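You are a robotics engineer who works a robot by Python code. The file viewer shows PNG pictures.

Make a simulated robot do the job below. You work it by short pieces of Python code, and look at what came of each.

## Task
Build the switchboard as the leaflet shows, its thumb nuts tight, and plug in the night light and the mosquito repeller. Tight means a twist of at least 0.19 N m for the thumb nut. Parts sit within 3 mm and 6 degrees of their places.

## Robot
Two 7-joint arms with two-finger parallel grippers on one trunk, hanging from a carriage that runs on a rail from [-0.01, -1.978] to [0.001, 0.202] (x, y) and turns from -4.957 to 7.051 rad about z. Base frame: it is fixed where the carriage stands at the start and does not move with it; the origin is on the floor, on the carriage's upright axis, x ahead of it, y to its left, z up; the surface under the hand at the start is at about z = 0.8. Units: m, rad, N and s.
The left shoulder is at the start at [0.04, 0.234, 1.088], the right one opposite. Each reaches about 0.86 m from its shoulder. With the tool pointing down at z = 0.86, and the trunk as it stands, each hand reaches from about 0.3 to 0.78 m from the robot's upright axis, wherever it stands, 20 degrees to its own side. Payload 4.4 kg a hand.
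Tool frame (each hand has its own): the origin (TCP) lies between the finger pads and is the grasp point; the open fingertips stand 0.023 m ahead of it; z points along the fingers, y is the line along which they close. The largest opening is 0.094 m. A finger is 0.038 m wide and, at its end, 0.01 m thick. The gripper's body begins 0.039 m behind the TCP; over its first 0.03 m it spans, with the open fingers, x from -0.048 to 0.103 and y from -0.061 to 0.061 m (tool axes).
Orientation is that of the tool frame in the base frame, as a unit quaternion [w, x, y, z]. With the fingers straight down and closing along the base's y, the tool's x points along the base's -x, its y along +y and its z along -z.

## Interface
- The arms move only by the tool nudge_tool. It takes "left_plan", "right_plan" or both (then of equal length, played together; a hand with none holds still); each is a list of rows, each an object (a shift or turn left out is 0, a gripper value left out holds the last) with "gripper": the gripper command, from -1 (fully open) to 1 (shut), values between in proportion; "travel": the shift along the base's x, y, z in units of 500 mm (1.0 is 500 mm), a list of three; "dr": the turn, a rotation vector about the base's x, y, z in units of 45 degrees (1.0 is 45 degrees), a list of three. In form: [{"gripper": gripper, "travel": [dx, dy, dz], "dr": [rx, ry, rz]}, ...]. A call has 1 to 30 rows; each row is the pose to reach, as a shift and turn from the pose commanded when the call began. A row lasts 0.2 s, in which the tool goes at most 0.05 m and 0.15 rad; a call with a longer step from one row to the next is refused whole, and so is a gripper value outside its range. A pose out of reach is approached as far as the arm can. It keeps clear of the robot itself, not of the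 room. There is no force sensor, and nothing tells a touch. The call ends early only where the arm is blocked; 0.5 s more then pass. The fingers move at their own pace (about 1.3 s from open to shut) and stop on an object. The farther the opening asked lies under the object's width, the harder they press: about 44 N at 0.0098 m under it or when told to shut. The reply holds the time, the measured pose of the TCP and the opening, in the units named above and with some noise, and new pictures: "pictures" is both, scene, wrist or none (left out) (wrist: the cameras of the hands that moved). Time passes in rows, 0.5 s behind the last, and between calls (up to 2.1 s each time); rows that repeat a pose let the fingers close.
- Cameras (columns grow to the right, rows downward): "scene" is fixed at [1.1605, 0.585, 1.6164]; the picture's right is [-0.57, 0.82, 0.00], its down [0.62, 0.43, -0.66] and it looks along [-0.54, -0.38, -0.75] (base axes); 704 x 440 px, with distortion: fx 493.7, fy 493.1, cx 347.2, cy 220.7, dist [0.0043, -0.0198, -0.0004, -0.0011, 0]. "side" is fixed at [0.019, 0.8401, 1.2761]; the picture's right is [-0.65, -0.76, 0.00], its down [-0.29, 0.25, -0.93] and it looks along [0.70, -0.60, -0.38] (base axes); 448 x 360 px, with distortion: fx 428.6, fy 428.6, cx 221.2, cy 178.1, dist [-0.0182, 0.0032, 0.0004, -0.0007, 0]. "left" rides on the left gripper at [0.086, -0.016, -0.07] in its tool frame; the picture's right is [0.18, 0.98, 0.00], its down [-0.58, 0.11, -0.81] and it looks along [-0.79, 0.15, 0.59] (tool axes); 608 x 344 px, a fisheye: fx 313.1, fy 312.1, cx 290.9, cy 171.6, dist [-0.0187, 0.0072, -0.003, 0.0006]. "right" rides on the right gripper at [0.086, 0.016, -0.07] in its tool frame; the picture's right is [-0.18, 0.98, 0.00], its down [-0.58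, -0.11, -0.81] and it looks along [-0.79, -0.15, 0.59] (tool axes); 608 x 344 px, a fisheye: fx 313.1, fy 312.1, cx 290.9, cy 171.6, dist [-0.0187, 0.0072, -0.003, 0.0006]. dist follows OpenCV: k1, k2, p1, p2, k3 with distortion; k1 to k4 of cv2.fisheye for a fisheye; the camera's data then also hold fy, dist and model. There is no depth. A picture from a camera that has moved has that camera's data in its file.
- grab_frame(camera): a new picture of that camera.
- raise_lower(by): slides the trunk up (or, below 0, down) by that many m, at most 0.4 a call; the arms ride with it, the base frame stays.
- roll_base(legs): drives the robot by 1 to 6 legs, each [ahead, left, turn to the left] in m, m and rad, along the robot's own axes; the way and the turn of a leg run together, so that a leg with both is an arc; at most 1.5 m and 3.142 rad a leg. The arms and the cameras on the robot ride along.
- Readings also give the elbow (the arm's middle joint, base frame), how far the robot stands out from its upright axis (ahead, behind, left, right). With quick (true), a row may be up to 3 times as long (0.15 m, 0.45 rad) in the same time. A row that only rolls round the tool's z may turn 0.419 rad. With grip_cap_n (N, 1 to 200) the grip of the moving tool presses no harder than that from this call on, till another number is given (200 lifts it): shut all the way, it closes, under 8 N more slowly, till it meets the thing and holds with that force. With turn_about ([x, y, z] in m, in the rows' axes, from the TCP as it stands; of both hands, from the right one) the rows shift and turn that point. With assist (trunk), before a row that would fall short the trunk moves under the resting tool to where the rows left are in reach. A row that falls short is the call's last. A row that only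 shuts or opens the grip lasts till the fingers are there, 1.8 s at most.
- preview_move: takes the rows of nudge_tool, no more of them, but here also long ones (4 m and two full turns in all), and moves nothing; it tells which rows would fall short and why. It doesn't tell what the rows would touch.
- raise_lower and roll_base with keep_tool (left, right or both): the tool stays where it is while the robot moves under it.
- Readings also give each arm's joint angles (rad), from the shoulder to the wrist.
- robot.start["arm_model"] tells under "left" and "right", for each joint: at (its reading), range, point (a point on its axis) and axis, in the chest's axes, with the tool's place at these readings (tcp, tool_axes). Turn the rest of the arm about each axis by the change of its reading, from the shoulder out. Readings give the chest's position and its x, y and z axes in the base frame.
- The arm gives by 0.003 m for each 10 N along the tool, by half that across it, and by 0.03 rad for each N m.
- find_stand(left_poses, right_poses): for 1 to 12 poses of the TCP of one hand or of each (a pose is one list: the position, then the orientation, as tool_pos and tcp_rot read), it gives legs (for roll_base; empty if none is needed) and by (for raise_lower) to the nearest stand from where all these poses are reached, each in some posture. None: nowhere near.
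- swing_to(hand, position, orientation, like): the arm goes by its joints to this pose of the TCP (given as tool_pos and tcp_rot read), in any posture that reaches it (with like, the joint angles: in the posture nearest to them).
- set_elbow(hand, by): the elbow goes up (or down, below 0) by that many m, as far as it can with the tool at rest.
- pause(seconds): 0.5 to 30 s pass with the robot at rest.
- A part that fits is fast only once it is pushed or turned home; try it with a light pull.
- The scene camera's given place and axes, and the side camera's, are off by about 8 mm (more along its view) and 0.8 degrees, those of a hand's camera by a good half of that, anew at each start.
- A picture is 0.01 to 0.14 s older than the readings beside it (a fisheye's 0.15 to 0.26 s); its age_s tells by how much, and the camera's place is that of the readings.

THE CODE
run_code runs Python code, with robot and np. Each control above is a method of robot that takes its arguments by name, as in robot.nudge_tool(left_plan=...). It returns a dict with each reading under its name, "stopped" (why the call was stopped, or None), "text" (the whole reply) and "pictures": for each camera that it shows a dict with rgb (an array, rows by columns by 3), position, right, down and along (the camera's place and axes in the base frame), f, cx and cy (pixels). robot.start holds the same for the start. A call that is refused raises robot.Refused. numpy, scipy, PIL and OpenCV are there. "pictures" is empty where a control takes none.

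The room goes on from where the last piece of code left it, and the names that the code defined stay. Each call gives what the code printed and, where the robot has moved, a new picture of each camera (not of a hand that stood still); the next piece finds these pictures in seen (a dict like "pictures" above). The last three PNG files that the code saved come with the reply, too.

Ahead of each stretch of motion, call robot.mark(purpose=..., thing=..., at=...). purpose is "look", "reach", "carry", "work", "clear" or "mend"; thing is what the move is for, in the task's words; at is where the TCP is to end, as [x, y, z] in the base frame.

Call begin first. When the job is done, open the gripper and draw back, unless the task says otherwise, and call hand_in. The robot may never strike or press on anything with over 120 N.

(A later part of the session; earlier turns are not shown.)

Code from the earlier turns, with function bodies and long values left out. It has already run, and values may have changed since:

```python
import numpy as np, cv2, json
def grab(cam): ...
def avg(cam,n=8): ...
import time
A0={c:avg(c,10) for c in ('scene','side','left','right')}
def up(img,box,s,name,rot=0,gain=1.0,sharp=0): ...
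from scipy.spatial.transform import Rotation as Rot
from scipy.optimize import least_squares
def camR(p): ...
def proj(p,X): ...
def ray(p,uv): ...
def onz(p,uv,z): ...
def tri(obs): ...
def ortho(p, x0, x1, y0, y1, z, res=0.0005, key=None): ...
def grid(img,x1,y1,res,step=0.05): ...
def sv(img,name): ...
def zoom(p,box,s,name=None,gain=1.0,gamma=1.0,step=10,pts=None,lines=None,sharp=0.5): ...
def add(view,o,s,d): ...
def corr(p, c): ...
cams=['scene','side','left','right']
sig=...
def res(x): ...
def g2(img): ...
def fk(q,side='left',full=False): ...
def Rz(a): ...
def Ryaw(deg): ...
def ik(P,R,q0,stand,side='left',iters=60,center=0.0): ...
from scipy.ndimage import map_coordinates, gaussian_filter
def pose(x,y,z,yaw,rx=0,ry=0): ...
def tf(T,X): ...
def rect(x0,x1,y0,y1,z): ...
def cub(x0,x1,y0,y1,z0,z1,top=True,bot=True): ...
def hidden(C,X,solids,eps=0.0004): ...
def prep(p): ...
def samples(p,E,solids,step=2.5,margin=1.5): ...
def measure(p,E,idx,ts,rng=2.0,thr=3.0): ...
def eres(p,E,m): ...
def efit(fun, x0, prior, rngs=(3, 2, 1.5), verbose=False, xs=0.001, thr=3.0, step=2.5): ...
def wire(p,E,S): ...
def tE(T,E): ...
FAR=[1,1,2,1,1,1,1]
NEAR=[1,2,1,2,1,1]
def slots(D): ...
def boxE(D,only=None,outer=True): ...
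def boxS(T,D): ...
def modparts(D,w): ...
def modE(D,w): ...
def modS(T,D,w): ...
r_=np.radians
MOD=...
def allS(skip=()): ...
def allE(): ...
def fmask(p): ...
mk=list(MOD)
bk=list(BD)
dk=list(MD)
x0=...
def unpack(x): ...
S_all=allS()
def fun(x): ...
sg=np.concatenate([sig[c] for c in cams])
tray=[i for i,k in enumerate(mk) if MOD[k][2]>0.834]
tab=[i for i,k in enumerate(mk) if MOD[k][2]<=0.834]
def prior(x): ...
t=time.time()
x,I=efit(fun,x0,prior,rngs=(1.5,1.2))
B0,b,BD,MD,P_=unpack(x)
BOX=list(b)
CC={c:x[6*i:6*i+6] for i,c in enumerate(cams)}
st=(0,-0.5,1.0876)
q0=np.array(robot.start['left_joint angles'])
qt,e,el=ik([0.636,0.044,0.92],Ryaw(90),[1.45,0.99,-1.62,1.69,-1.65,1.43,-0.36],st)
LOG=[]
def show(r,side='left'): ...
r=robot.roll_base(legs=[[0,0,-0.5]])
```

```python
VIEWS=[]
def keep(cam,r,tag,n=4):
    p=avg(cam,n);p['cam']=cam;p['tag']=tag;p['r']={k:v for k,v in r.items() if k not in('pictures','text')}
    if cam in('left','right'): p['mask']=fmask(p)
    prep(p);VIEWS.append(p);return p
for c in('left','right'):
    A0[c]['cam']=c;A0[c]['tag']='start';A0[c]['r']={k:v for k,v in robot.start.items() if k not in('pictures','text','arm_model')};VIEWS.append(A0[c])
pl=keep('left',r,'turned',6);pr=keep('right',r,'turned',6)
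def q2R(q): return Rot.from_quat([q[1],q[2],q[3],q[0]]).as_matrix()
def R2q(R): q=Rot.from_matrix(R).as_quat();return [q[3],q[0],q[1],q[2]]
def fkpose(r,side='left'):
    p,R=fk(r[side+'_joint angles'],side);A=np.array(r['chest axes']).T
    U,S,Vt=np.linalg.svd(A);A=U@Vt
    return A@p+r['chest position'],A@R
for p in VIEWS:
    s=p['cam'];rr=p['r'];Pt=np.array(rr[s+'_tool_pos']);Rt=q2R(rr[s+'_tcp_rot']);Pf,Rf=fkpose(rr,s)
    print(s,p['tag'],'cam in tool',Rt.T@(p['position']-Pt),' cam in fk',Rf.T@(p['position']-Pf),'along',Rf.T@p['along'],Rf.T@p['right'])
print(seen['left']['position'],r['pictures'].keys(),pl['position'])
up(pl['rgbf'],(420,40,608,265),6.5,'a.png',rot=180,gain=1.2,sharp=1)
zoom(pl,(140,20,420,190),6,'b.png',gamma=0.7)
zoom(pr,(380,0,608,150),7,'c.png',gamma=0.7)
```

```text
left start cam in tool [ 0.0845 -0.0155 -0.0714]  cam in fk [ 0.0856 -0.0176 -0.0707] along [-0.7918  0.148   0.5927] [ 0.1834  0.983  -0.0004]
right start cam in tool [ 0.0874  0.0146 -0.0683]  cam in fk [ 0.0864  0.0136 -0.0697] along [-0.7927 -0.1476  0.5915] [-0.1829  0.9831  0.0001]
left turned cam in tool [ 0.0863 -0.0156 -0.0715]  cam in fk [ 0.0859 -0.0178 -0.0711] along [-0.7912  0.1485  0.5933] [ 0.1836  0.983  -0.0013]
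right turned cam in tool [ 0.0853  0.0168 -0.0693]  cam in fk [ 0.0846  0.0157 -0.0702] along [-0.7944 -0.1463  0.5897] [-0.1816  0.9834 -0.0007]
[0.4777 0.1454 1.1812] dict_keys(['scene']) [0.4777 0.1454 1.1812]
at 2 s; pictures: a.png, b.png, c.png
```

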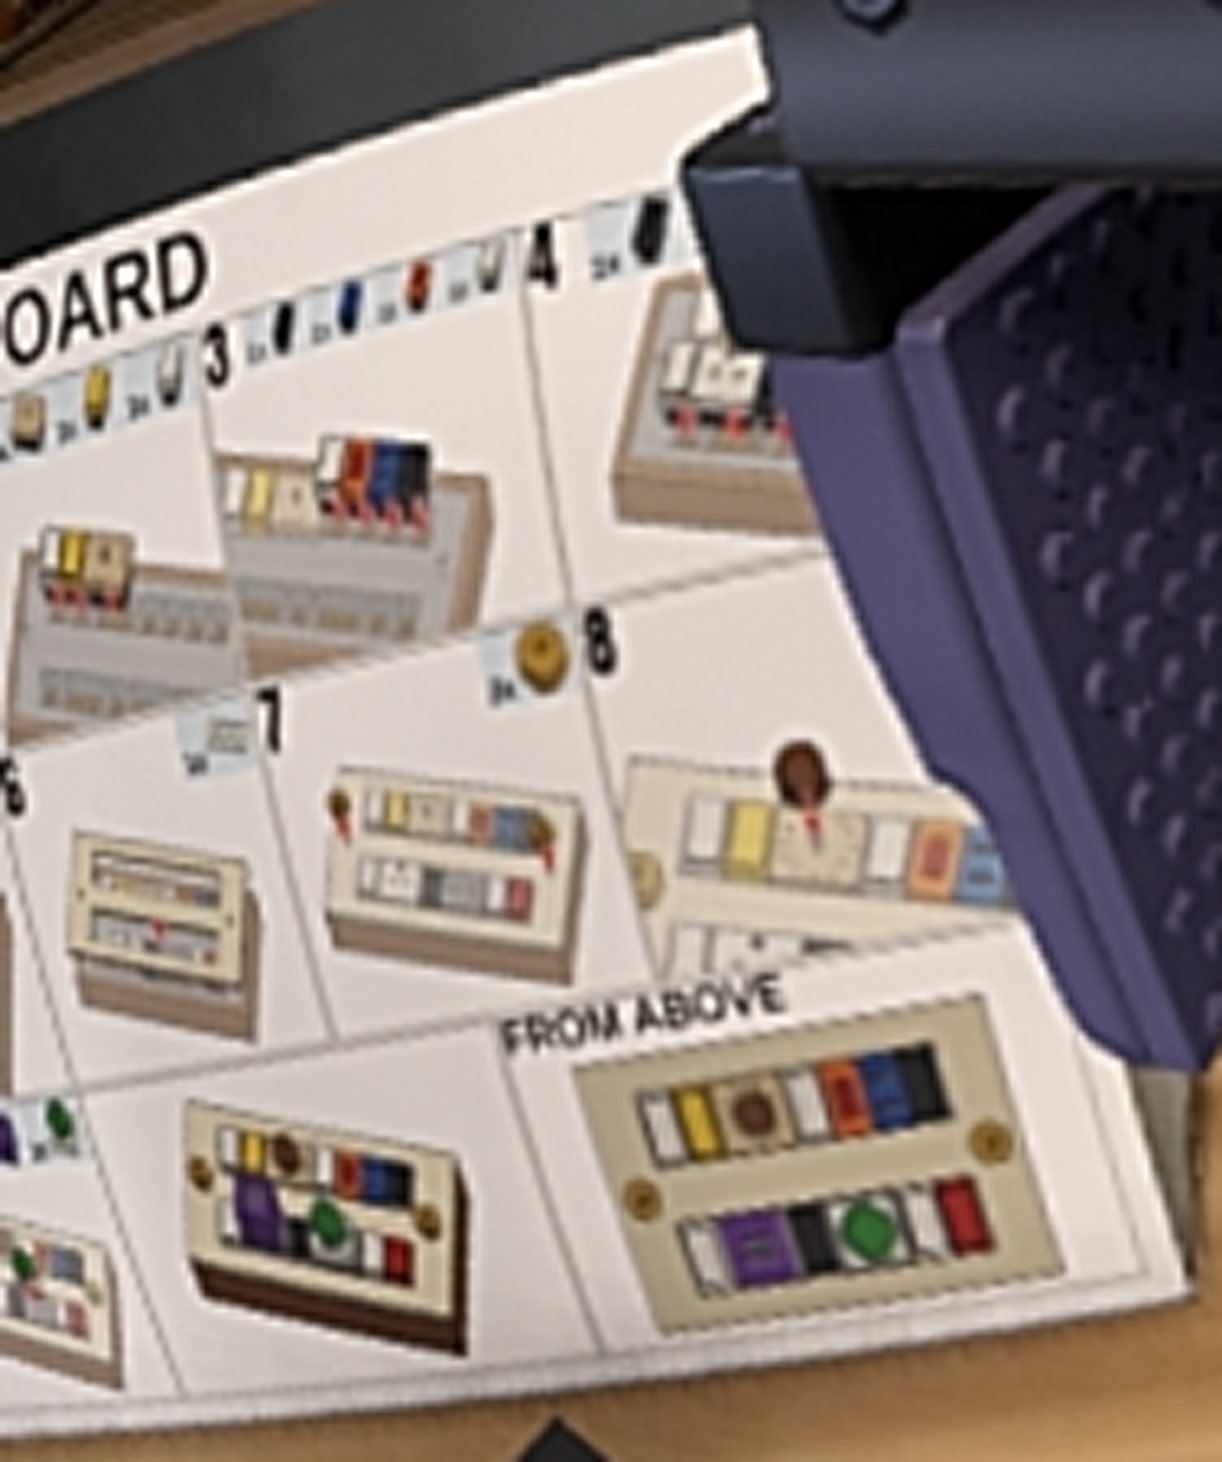

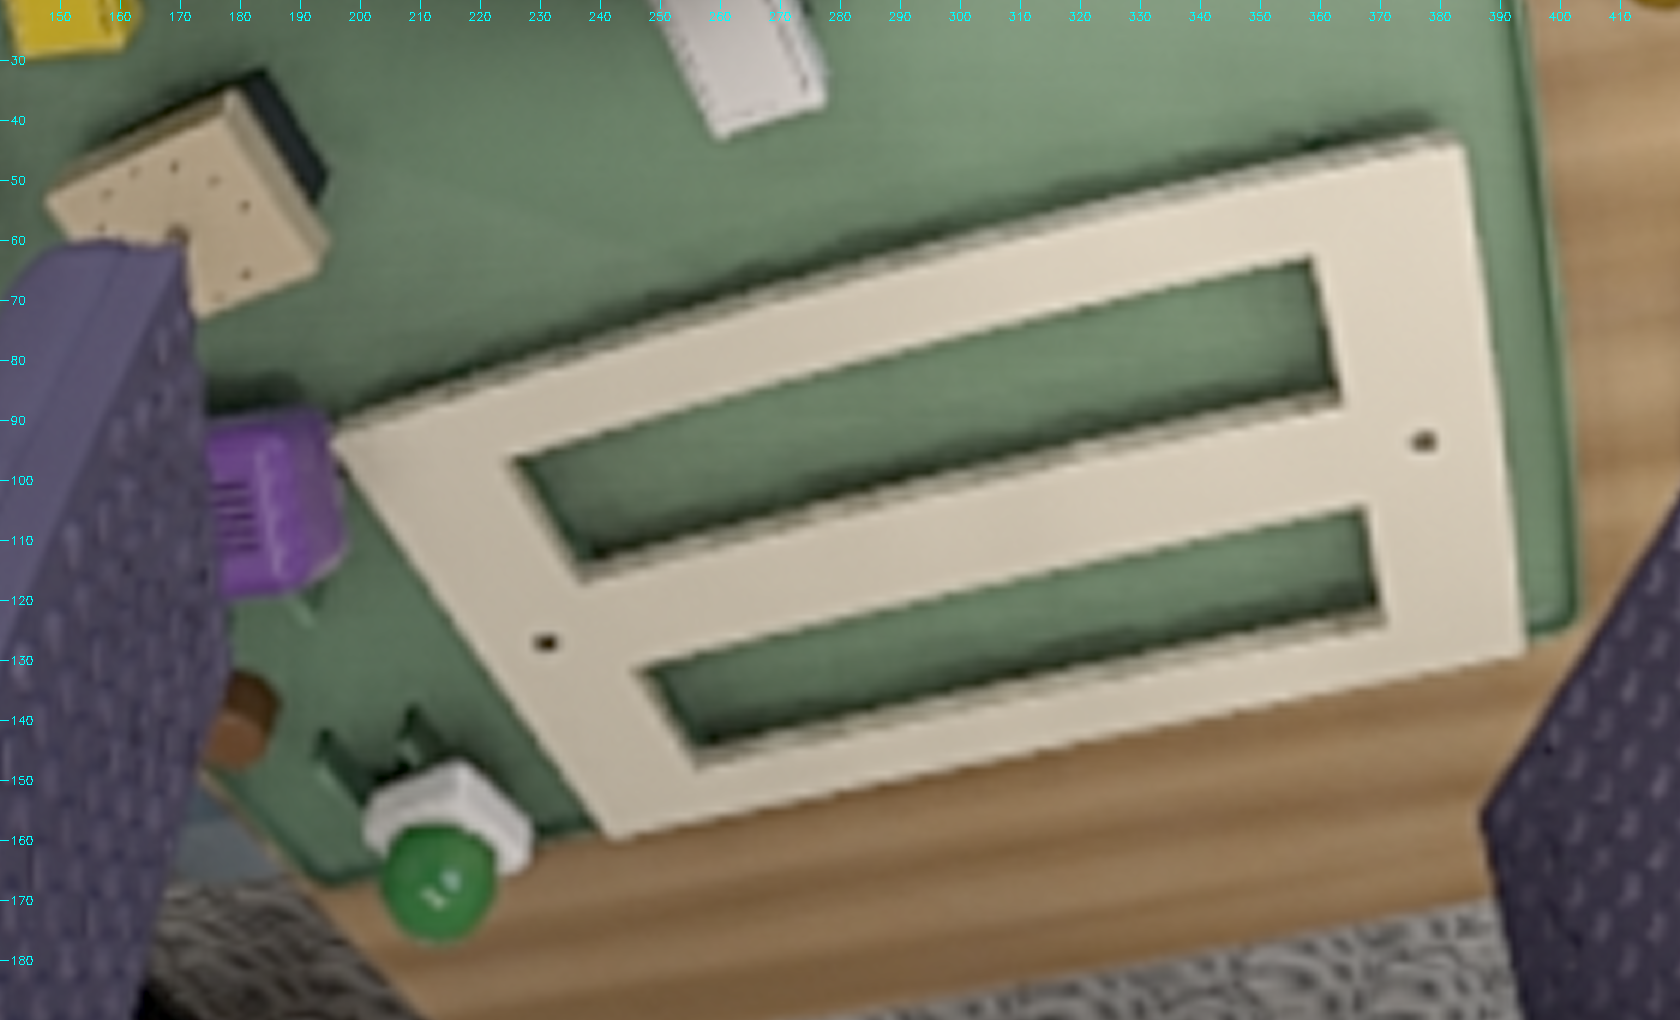

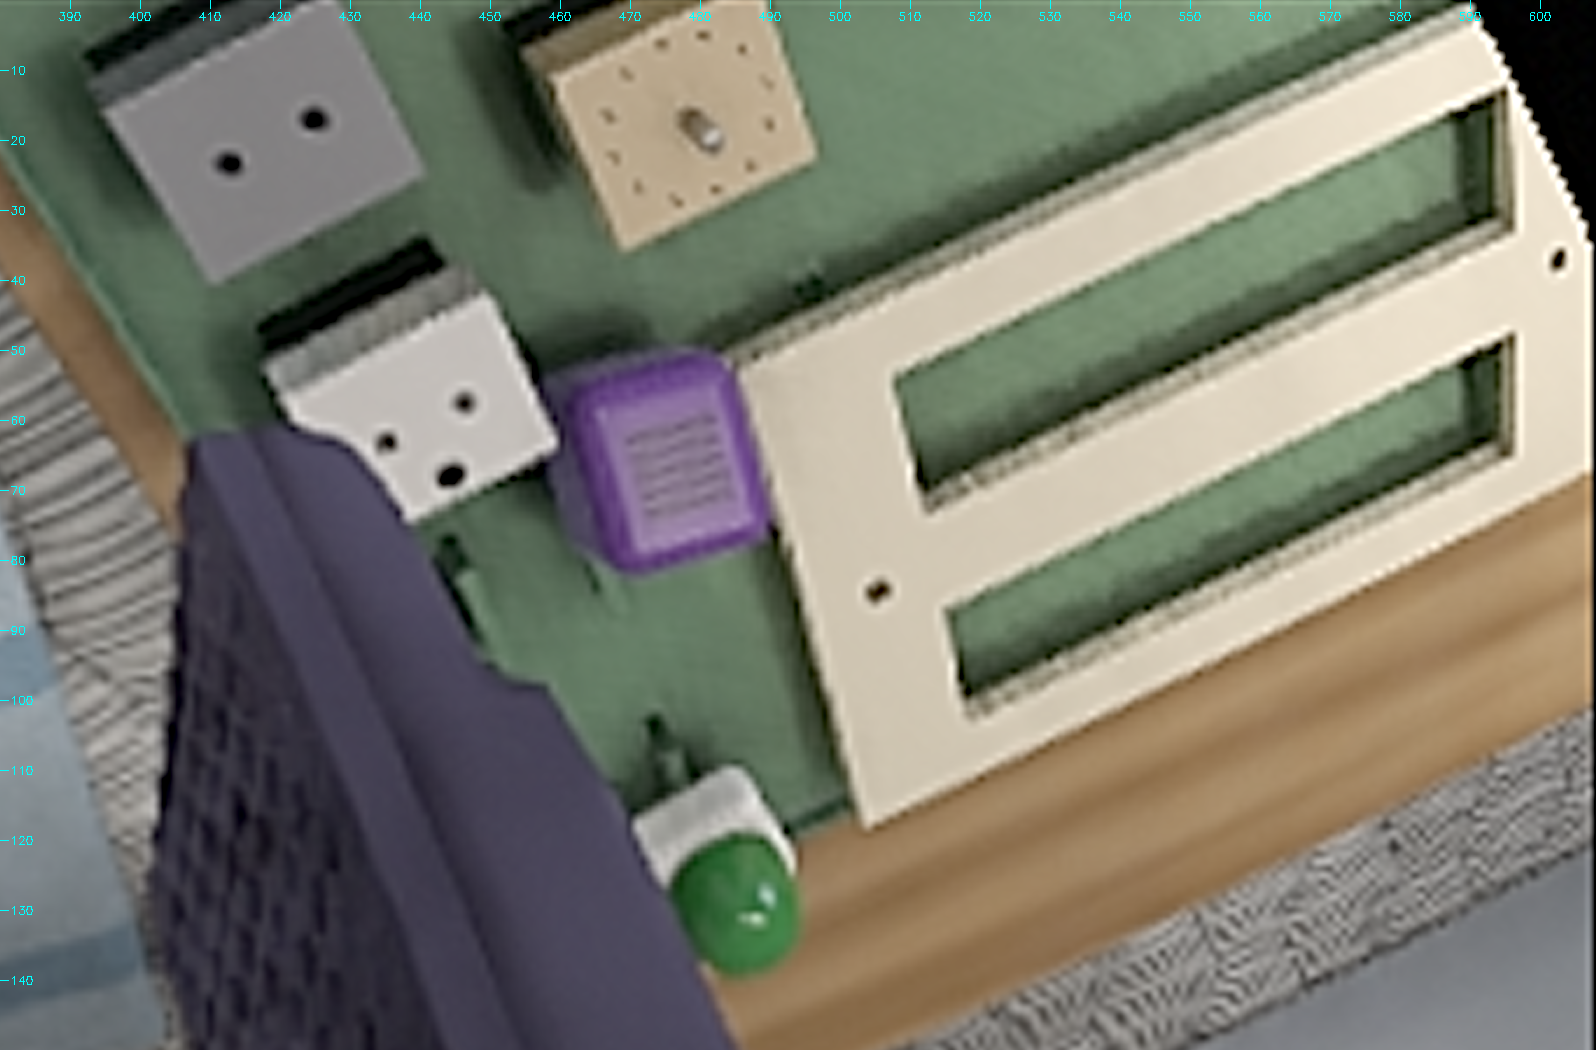

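```python
STAND=(0.0014,-0.5003,1.0876)
P=np.array([0.6355,0.0438,0.93]);R=Ryaw(90)
qt,e,el=ik(P,R,[1.45,0.99,-1.62,1.69,-1.65,1.43,-0.36],STAND);print(qt,e,el)
robot.mark(purpose='reach',thing='white switch',at=list(P))
try:
    r=robot.swing_to(hand='left',position=list(map(float,P)),orientation=list(map(float,R2q(R))),like=list(map(float,qt)));LOG.append(r);print(r['text'])
    CMD={'left':[P.copy(),R.copy(),-1.0]}
except robot.Refused as ex: print('refused',ex)
```

```text
[ 1.577   0.9936 -1.5673  1.7063 -1.5664  1.5788 -0.358 ] 1.252905825942133e-15 [0.4921 0.3377 1.0892]
clock: 7.8
left_tool_pos: [0.6354, 0.0431, 0.9303]
left_tcp_rot: [-0.001, -0.706, 0.708, 0.0]
left_width: 0.094
left_joint angles: [1.569, 0.997, -1.539, 1.707, -1.566, 1.597, -0.361]
left_elbow: [0.4912, 0.3396, 1.0858]
right_tool_pos: [0.4364, -0.2336, 1.1243]
right_tcp_rot: [0.0, 0.248, 0.969, 0.001]
right_width: 0.0939
right_joint angles: [1.829, 0.229, -1.337, 1.508, -1.326, 1.871, -1.796]
right_elbow: [0.211, -0.4444, 1.1836]
trunk travel left (down, up): [-0.225, 0.545]
robot x, y, heading: [-0.0027, 0.0029, -0.501]
stands out: [0.619, 0.094, 0.603, 0.361]
chest position: [0.0008, 0.0002, 1.0823]
chest axes: [[0.8772, -0.4801, 0.0], [0.4801, 0.8772, 0.0], [0.0, 0.0, 1.0]]
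at 8 s; pictures: scene, left, side
```

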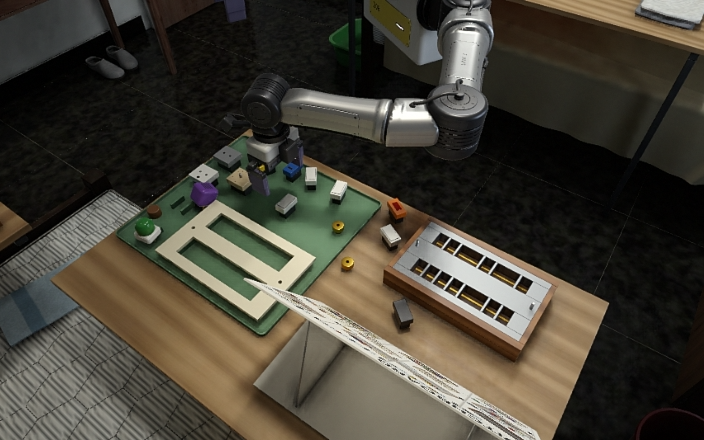

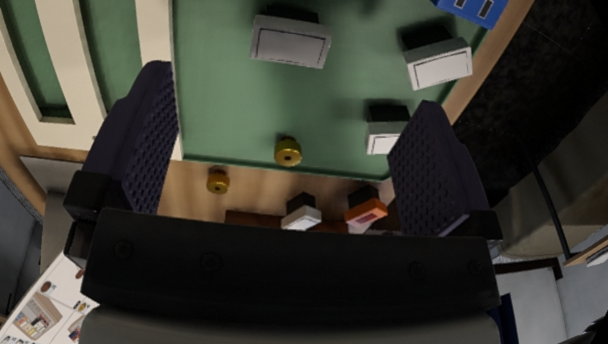

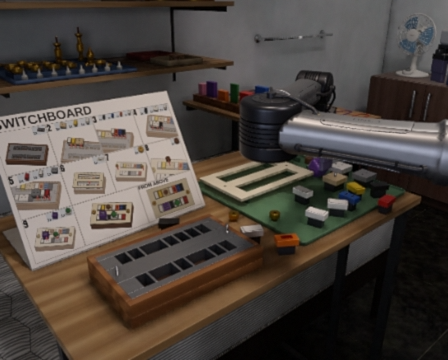

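```python
p=keep('left',r,'hover w1',4)
for c in('scene','side'): A0[c]['cam']=c;A0[c]['tag']='start';VIEWS.append(A0[c])
NOM={'left':np.array([0.086,-0.016,-0.07]),'right':np.array([0.086,0.016,-0.07])}
def nomR(s):
    a=np.array([-0.7921,0.1482,0.592]);rt=np.array([0.1839,0.9829,0.0])
    if s=='right': a=a*[1,-1,1];rt=rt*[-1,1,1]
    a/=np.linalg.norm(a);rt-=a*(rt@a);rt/=np.linalg.norm(rt);return np.array([rt,np.cross(a,rt),a])
def toolT(p):
    # tool pose from the camera's data and the readings together
    s=p['cam'];rr=p['r'];R1=camR(p).T@nomR(s);R2=q2R(rr[s+'_tcp_rot'])
    R=Rot.from_matrix([R1,R2]).mean().as_matrix()
    P=(p['position']-R@NOM[s]+np.array(rr[s+'_tool_pos']))/2
    T=np.eye(4);T[:3,:3]=R;T[:3,3]=P;return T
def dT(d):
    T=np.eye(4);T[:3,:3]=Rot.from_rotvec(d[3:6]).as_matrix();T[:3,3]=d[:3];return T
def camat(p,T,c):
    s=p['cam'];q=dict(p);q['position']=T[:3,3]+T[:3,:3]@NOM[s];q['right'],q['down'],q['along']=nomR(s)@T[:3,:3].T
    return corr(q,c)
CD=dict(cx=0.0865,cy=0.139,wx=0.023,wy=0.1005,t=0.005)
COV=[0.7968,0.052,0.8232,0.002]
def covE(D):
    E=cub(-D['cx'],D['cx'],-D['cy'],D['cy'],-D['t'],0)
    for s in(1,-1): E+=cub(s*0.04-D['wx'],s*0.04+D['wx'],-D['wy'],D['wy'],-D['t'],0)
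    return E
def covS(T,D):
    t=-D['t'];a=0.04-D['wx'];b=0.04+D['wx']
    return [(T,(-a,-D['cy'],t),(a,D['cy'],0)),(T,(b,-D['cy'],t),(D['cx'],D['cy'],0)),(T,(-D['cx'],-D['cy'],t),(-b,D['cy'],0)),(T,(-D['cx'],D['wy'],t),(D['cx'],D['cy'],0)),(T,(-D['cx'],-D['cy'],t),(D['cx'],-D['wy'],0))]
th=np.arctan2(0.9286-0.779,1.0624-0.8)
TL=np.eye(4);TL[:3,:3]=Rz(0.015)@Rot.from_euler('y',th).as_matrix();TL[:3,3]=[0.779,0.251,0.8]
LEAF=[(TL,(-0.001,-0.002,0),(0.004,0.43,0.304))]
OTHER=[(pose(0.712,-0.11,0.83,0),(-0.03,-0.03,-0.03),(0.03,0.03,0.035))]
hv=[v for v in VIEWS if v['cam'] in NOM]
for v in hv: v['T']=toolT(v);v['d']=np.zeros(6)
ck=list(CD)
def globalfit(views,rngs=(2.5,1.5,1.2)):
    global BOX,BD,MD,COV,CD,CC
    hv=[v for v in views if v['cam'] in NOM]
    x0=np.r_[np.concatenate([CC[c] for c in cams]),BOX,[BD[k] for k in bk],[MD[k] for k in dk],COV,[CD[k] for k in ck],np.concatenate([MOD[k][:4] for k in mk]),np.concatenate([v['d'] for v in hv])]
    n1=52+4*len(mk)
    def un(x): return {c:x[6*i:6*i+6] for i,c in enumerate(cams)},x[24:28],dict(zip(bk,x[28:37])),dict(zip(dk,x[37:43])),x[43:47],dict(zip(ck,x[47:52])),x[52:n1].reshape(-1,4),x[n1:].reshape(-1,6)
    S=allS()+covS(pose(*COV),CD)+LEAF+OTHER
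    def fun(x):
        C,b,D,M,cv,Dc,P,dv=un(x)
        E=np.concatenate([tE(pose(*b),boxE(D)),tE(pose(*cv),covE(Dc))]+[tE(pose(*P[i]),modE(M,MOD[k][4])) for i,k in enumerate(mk)])
        return [(camat(v,v['T']@dT(dv[i]),C[v['cam']]),E,S) for i,v in enumerate(hv)]+[(corr(v,C[v['cam']]),E,S) for v in views if v['cam'] not in NOM]
    def prior(x):
        C,b,D,M,cv,Dc,P,dv=un(x)
        return np.r_[x[:24]/sg,(x[24:n1]-x0[24:n1])/0.01,(P[tray,2]-P[tray,2].mean())/0.00005,(P[tab,2]-P[tab,2].mean())/0.00005,(dv/np.array([.0005]*3+[.001]*3)).ravel()]*2
    x,I=efit(fun,x0,prior,rngs=rngs,step=4)
    CC,b,BD,MD,cv,CD,P_,dv=un(x);BOX=list(b);COV=list(cv)
    for i,k in enumerate(mk): MOD[k]=list(P_[i])+[MOD[k][4]]
    for i,v in enumerate(hv): v['d']=dv[i];print(v['cam'],v['tag'],dv[i])
    print(I['n'],I['med'],CC,'sd left',I['sd'][12:18]);print('box',np.array(BOX),np.degrees(BOX[3]),'cov',np.array(COV))
    for D in(BD,MD,CD): print({k:round(float(v)*1000,2) for k,v in D.items()})
t=time.time();globalfit(VIEWS,rngs=(3,2,1.5));print(time.time()-t)
for k in mk: print(k,np.array(MOD[k][:3]),np.degrees(MOD[k][3]).round(1))
def V(v): return camat(v,v['T']@dT(v['d']),CC[v['cam']]) if v['cam'] in NOM else corr(v,CC[v['cam']])
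E=np.concatenate([allE(),tE(pose(*COV),covE(CD))]);S=allS()+covS(pose(*COV),CD)
zoom(p,(0,0,608,240),2.8,'a.png',gamma=0.6,lines=wire(V(p),E,S),step=20)
zoom(p,(230,0,480,170),6,'b.png',gamma=0.6)
```

```text
left start [ 0.0004  0.0003 -0.0008  0.0006 -0.0007 -0.0004]
right start [ 0.0001  0.0006 -0.0003 -0.0003 -0.0002 -0.0009]
left turned [-0.0006 -0.0002  0.     -0.0005 -0.0007  0.0016]
right turned [-0.0001 -0.0005  0.0002  0.0006  0.0001  0.0012]
left hover w1 [ 0.0001 -0.0002  0.0008 -0.0001  0.0009 -0.0012]
5034 0.12372987294410914 {'scene': array([ 0.0041,  0.0027,  0.0129, -0.003 , -0.0085, -0.0028]), 'side': array([-0.0007, -0.0038,  0.0059, -0.0095, -0.0039, -0.005 ]), 'left': array([-0.0015, -0.0006,  0.0049, -0.011 , -0.0005, -0.0005]), 'right': array([ 0.0027,  0.0004, -0.0008, -0.0029, -0.0089, -0.0016])} sd left [0.0002 0.0006 0.0005 0.0004 0.0006 0.0005]
box [ 0.5913  0.4651  0.848  -0.0351] -2.0101678003420047 cov [ 0.7957  0.0555  0.8277 -0.0028]
{'pitch': 24.99, 'gap': 4.52, 'sl': 34.73, 'row': 39.94, 'px': 71.7, 'py': 127.42, 'ox': 84.92, 'oy': 137.81, 'h': 45.06}
{'L': 44.72, 'W': 24.25, 'hh': 12.85, 'bl': 33.43, 'bw': 18.88, 'bh': 21.88}
{'cx': 85.07, 'cy': 138.08, 'wx': 23.13, 'wy': 100.39, 't': 7.01}
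25.66410183906555
w1 [0.6357 0.0556 0.8398] -0.0
w2 [0.538  0.1238 0.8398] 15.5
w3 [0.5377 0.047  0.8398] 36.2
w4 [0.5805 0.284  0.8358] 62.3
blue [ 0.5408 -0.0041  0.8398] -0.2
yellow [ 0.5638 -0.0646  0.8398] -21.1
dim [ 0.6355 -0.0759  0.8398] -0.2
k1 [ 0.5317 -0.1211  0.8398] 61.0
k2 [0.7193 0.3972 0.8358] 50.8
orange [0.5094 0.2556 0.8358] 58.2
red [ 0.4768 -0.0668  0.8358] 95.7
gsock [ 0.5976 -0.1555  0.8398] -0.2
wsock [ 0.6742 -0.1545  0.8398] 0.6
at 8 s; pictures: a.png, b.png
```

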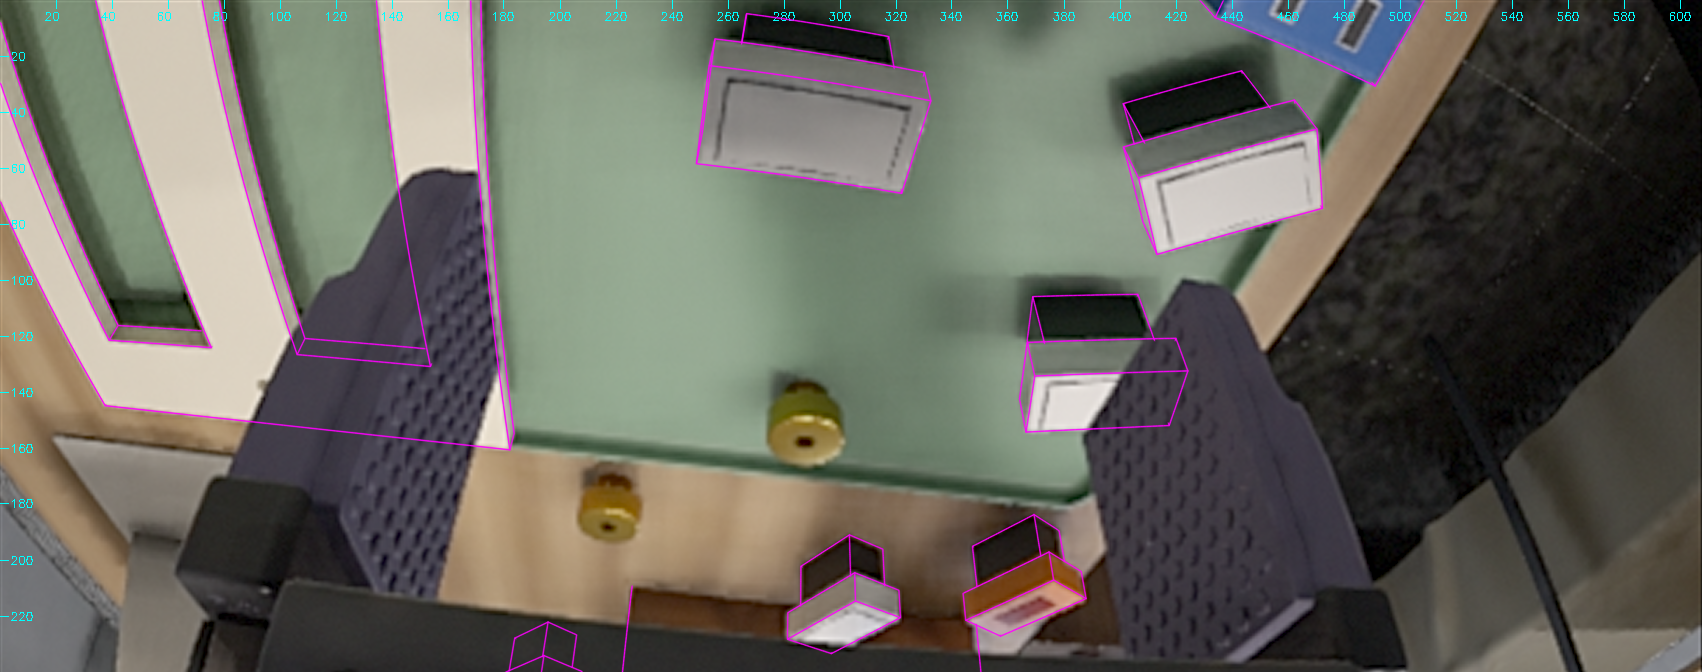

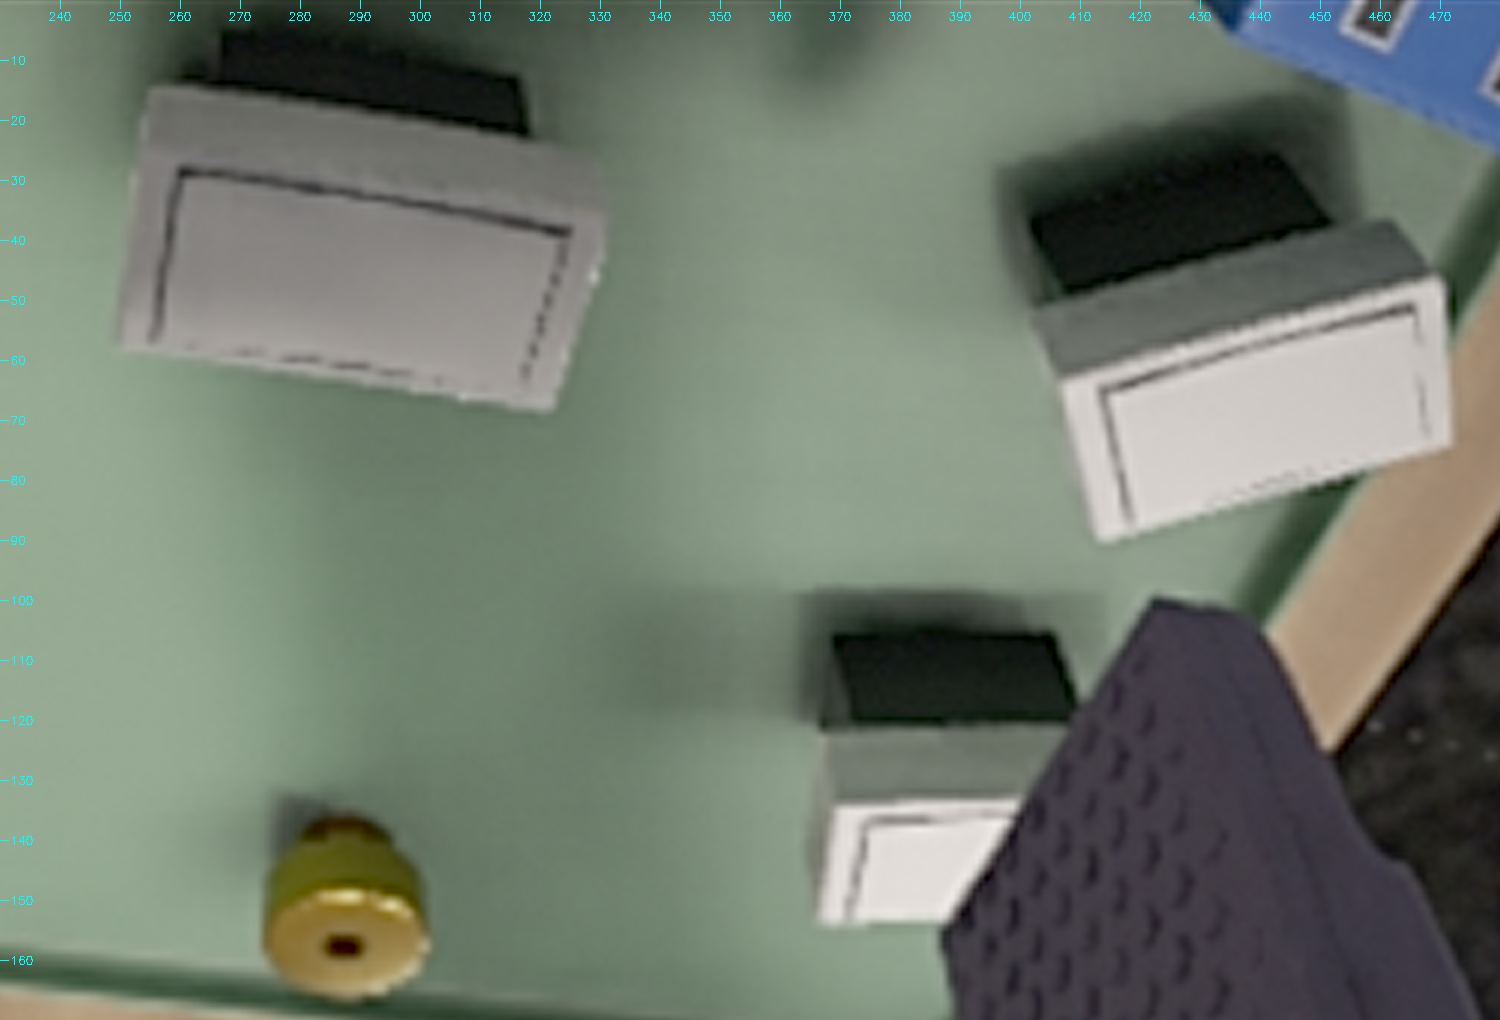

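```python
def toolcam(p,c=None): return camat(p,np.eye(4),CC[p['cam']] if c is None else c)
def fingE(w,hw=0.019,zt=0.023):
    E=[]
    for s in(1,-1):
        y=s*w/2;E+=[((hw,y,zt),(-hw,y,zt)),((hw,y,zt),(hw,y,-0.03)),((-hw,y,zt),(-hw,y,-0.03)),((hw,y,zt),(hw,y+s*0.01,zt))]
    return E
q=A0['left']
zoom(q,(70,40,200,220),8,'a.png',gamma=0.6,lines=wire(toolcam(q),fingE(0.094),[]))
zoom(q,(370,85,510,245),8,'b.png',gamma=0.6,lines=wire(toolcam(q),fingE(0.094),[]))
```

```text
at 8 s; pictures: a.png, b.png
```

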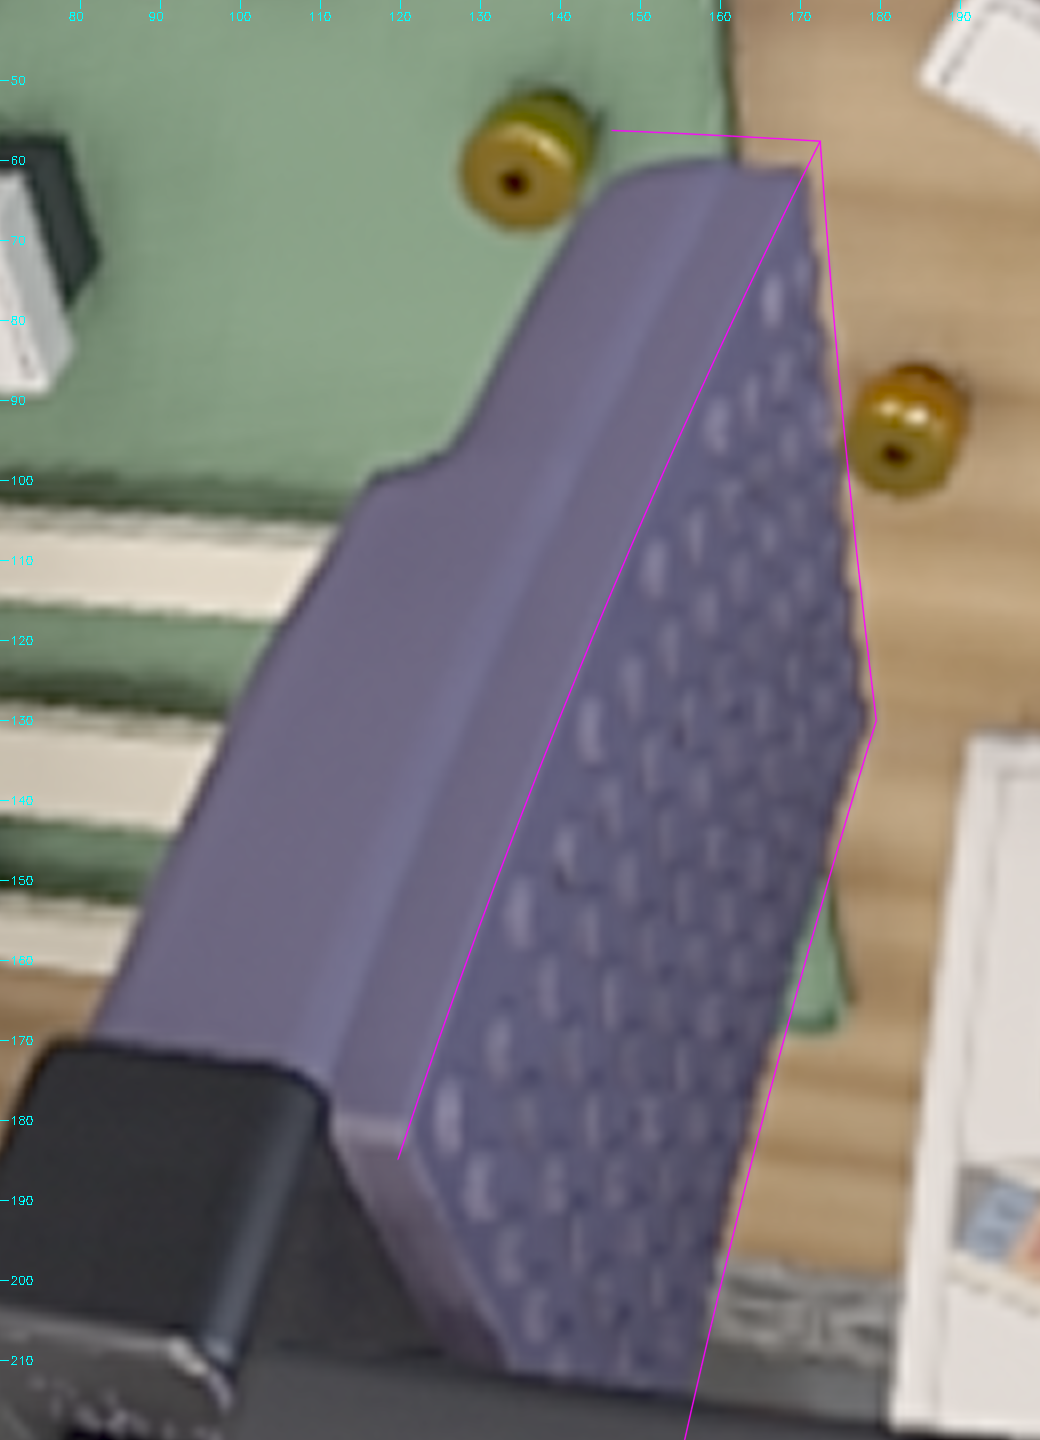

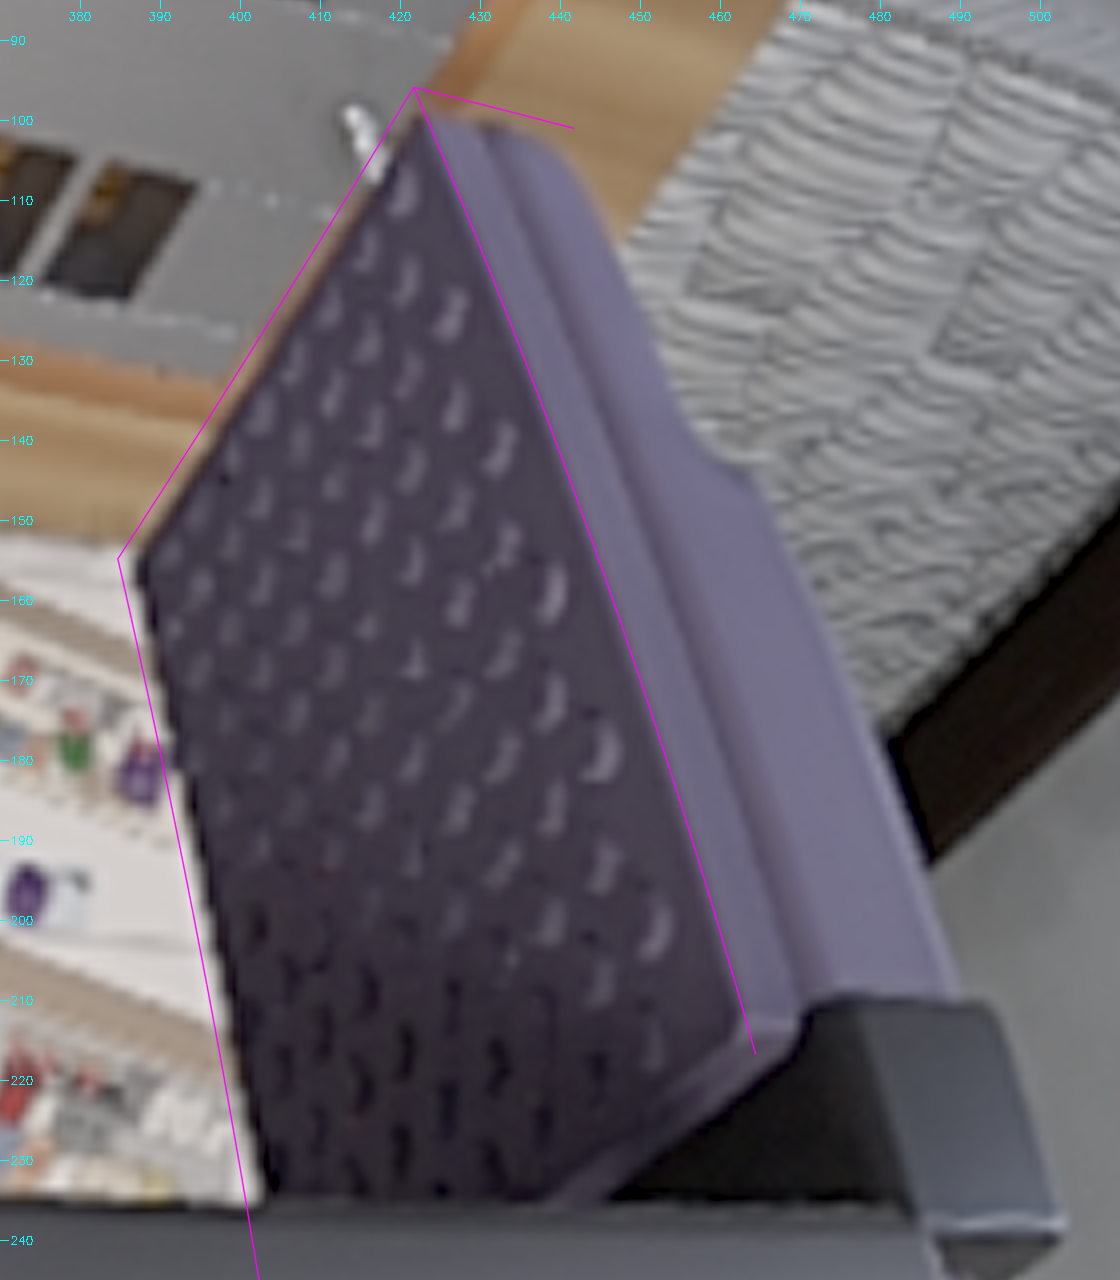

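```python
from scipy.spatial.transform import Slerp
def gcmd(w): return float(np.clip(1-2*w/0.094,-1,1))
def path(P0,R0,wps,R1=None,rad=0.04,vmax=0.046,acc=0.016,v0=0.012,v1=0.006,rspan=(0,1),wmax=0.14):
    pts=[np.array(P0,float)]+[np.array(w,float) for w in wps];fine=[pts[0]]
    def seg(a,b):
        n=max(2,int(np.linalg.norm(b-a)/0.0005));fine.extend(a+(b-a)*np.linspace(0,1,n)[1:,None])
    cur=pts[0]
    for i in range(1,len(pts)-1):
        a,b,c=pts[i-1:i+2];la=np.linalg.norm(b-a);lc=np.linalg.norm(c-b)
        rr=rad[i-1] if np.ndim(rad) else rad
        if not np.ndim(rr): rr=(rr,rr)
        s=b+(a-b)/la*min(rr[0],np.linalg.norm(b-cur)*0.999);e=b+(c-b)/lc*min(rr[1],lc*(0.5 if i<len(pts)-2 else 0.999))
        seg(cur,s);t=np.linspace(0,1,200)[1:,None];fine.extend((1-t)**2*s+2*t*(1-t)*b+t*t*e);cur=e
    seg(cur,pts[-1]);F=np.array(fine);S=np.r_[0,np.cumsum(np.linalg.norm(np.diff(F,axis=0),axis=1))];L=max(S[-1],1e-6)
    rv=np.zeros(3) if R1 is None else (R1 if np.shape(R1)==(3,) else Rot.from_matrix(R1@R0.T).as_rotvec())
    u=np.clip((S/L-rspan[0])/(rspan[1]-rspan[0]),0,1);u=0.5*u+0.5*u*u*(3-2*u)
    du=np.abs(np.diff(u))*np.linalg.norm(rv);ds=np.diff(S);Sm=(S[1:]+S[:-1])/2
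    v=np.minimum(np.minimum(vmax,np.sqrt(v0**2+2*acc*Sm)),np.sqrt(v1**2+2*acc*0.6*(L-Sm)))
    Tm=np.r_[0,np.cumsum(np.maximum(ds/v,du/wmax))];n=int(np.ceil(Tm[-1]));tt=np.linspace(0,Tm[-1],n+1)[1:]
    return [(np.array([np.interp(t,Tm,F[:,k]) for k in range(3)]),Rot.from_rotvec(rv*np.interp(t,Tm,u)).as_matrix()@R0) for t in tt]
def mkrows(poses,grips,side='left'):
    P0,R0,g0=CMD[side];rows=[]
    for (P,R),g in zip(poses,grips):
        rows.append({'gripper':float(g),'travel':[float(v) for v in (P-P0)/0.5],'dr':[float(v) for v in Rot.from_matrix(R@R0.T).as_rotvec()/(np.pi/4)]})
    return rows
def run(poses,grips=None,side='left',check=True,other=None,**kw):
    if grips is None: grips=CMD[side][2]
    if np.ndim(grips)==0: grips=[grips]*len(poses)
    rows=mkrows(poses,grips,side);a={side+'_plan':rows}
    if other: a.update(other)
    if check:
        t=robot.preview_move(**a)['text']
        if 'short' in t and 'no row' not in t.lower() and 'would fall short:' in t and 'none' not in t.lower(): print('PREVIEW',t);raise RuntimeError(t)
    r=robot.nudge_tool(pictures='none',**a,**kw);LOG.append(r)
    CMD[side]=[poses[-1][0].copy(),poses[-1][1].copy(),grips[-1]]
    e=np.array(r[side+'_tool_pos'])-poses[-1][0];er=Rot.from_matrix(q2R(r[side+'_tcp_rot'])@poses[-1][1].T).as_rotvec()
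    print(len(rows),'rows | stopped',r['stopped'],'| t',r['clock'],'| pos',r[side+'_tool_pos'],'err mm',(e*1000).round(1),'rot err',er.round(3),'w',r[side+'_width'],'\n   q',r[side+'_joint angles'],'el',r[side+'_elbow'],'chest z',r['chest position'][2])
    return r
def here(side='left'): return CMD[side][0].copy(),CMD[side][1].copy()
def mark(purpose,thing,at): robot.mark(purpose=purpose,thing=thing,at=[round(float(v),4) for v in at])
bodymask=np.zeros((344,608),np.uint8);cv2.fillPoly(bodymask,[np.array([[60,165],[112,165],[112,203],[440,231],[440,205],[505,205],[505,343],[60,343]])],1);bodymask=bodymask>0
def fingS(T,w,m=0.001):
    S=[]
    for s in(1,-1):
        for z0,z1,th_ in((-0.002,0.023,0.010),(-0.04,-0.002,0.015)):
            ys=sorted([s*(w/2-m*0.3),s*(w/2+th_+m)]);S.append((T,(-0.019-m,ys[0],z0),(0.019+m,ys[1],z1+m)))
        ys=sorted([s*(w/2+0.003),s*(w/2+0.018)]);S.append((T,(-0.024,ys[0],-0.045),(0.024,ys[1],-0.026)))
    return S
def snap(r,tag,n=3):
    p=keep('left',r,tag,n);p['mask']=bodymask;p['T']=toolT(p);p['d']=np.zeros(6);p['w']=r['left_width'];p['cmd']=[np.copy(a) for a in CMD['left']];return p
def grasp_pose(k,shift=None,flip=0):
    x,y,z,ps,w=MOD[k];R=Ryaw(np.degrees(ps)+90+flip)
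    if shift is None: shift=0.009 if w==1 else 0.0
    return np.array([x,y,z+0.0135])+R[:,0]*shift,R
Pg,Rg=grasp_pose('w1');print(Pg)
ps=path(*here(),[Pg+[0,0,0.03],Pg],Rg,rad=0.02,vmax=0.022,rspan=(0,0.6))
print(robot.preview_move(left_plan=mkrows(ps,[gcmd(0.06)]*len(ps)))['text'],len(ps))
```

```text
[0.6357 0.0466 0.8533]
every row is in reach 5
at 8 s; pictures: scene, side
```

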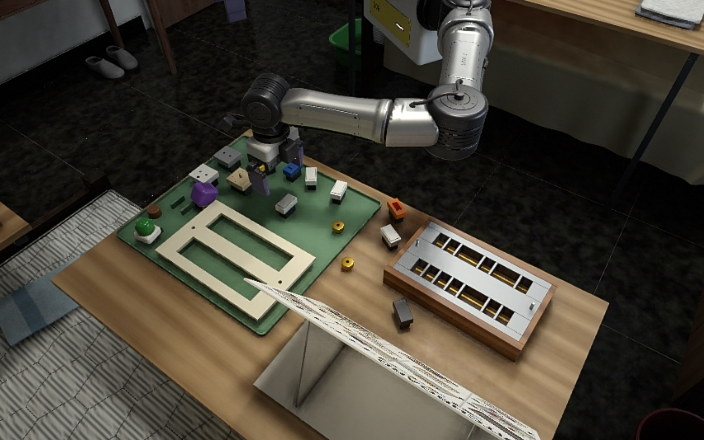

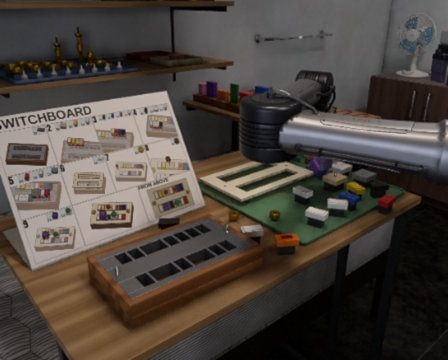

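```python
def run(poses,grips=None,side='left',check=True,other=None,**kw):
    if grips is None: grips=CMD[side][2]
    if np.ndim(grips)==0: grips=[grips]*len(poses)
    rows=mkrows(poses,grips,side);a={side+'_plan':rows}
    if other: a.update(other)
    if check:
        t=robot.preview_move(**a)['text']
        if not t.startswith('every row is in reach'): raise RuntimeError(t)
    r=robot.nudge_tool(pictures='none',**a,**kw);LOG.append(r)
    CMD[side]=[poses[-1][0].copy(),poses[-1][1].copy(),grips[-1]]
    e=np.array(r[side+'_tool_pos'])-poses[-1][0];er=Rot.from_matrix(q2R(r[side+'_tcp_rot'])@poses[-1][1].T).as_rotvec()
    print(len(rows),'rows | stopped',r['stopped'],'| t',r['clock'],'| pos',r[side+'_tool_pos'],'err mm',(e*1000).round(1),'rot err',er.round(3),'w',r[side+'_width'],'\n   q',r[side+'_joint angles'],'el',r[side+'_elbow'],'chest z',r['chest position'][2])
    return r
mark('reach','white switch',Pg)
r=run(ps,gcmd(0.060))
p=snap(r,'around w1')
E=np.concatenate([allE(),tE(pose(*COV),covE(CD))]);S=allS()+covS(pose(*COV),CD)+fingS(p['T'],p['w'])
zoom(p,(120,0,500,240),4,'a.png',gamma=0.6,lines=wire(V(p),E,S)+wire(toolcam(p),fingE(p['w']),[]),step=20)
print(p['T'][:3,3],fkpose(r)[0])
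```

```text
5 rows | stopped None | t 9.2 | pos [0.6355, 0.0463, 0.853] err mm [-0.2 -0.3 -0.3] rot err [ 0.     0.003 -0.002] w 0.06 
   q [1.44, 0.995, -1.576, 1.691, -1.653, 1.464, -0.372] el [0.4914, 0.3394, 1.0528] chest z 1.0823
[0.6354 0.0466 0.8537] [0.6366 0.0471 0.8533]
at 9 s; pictures: scene, left, side, a.png
```

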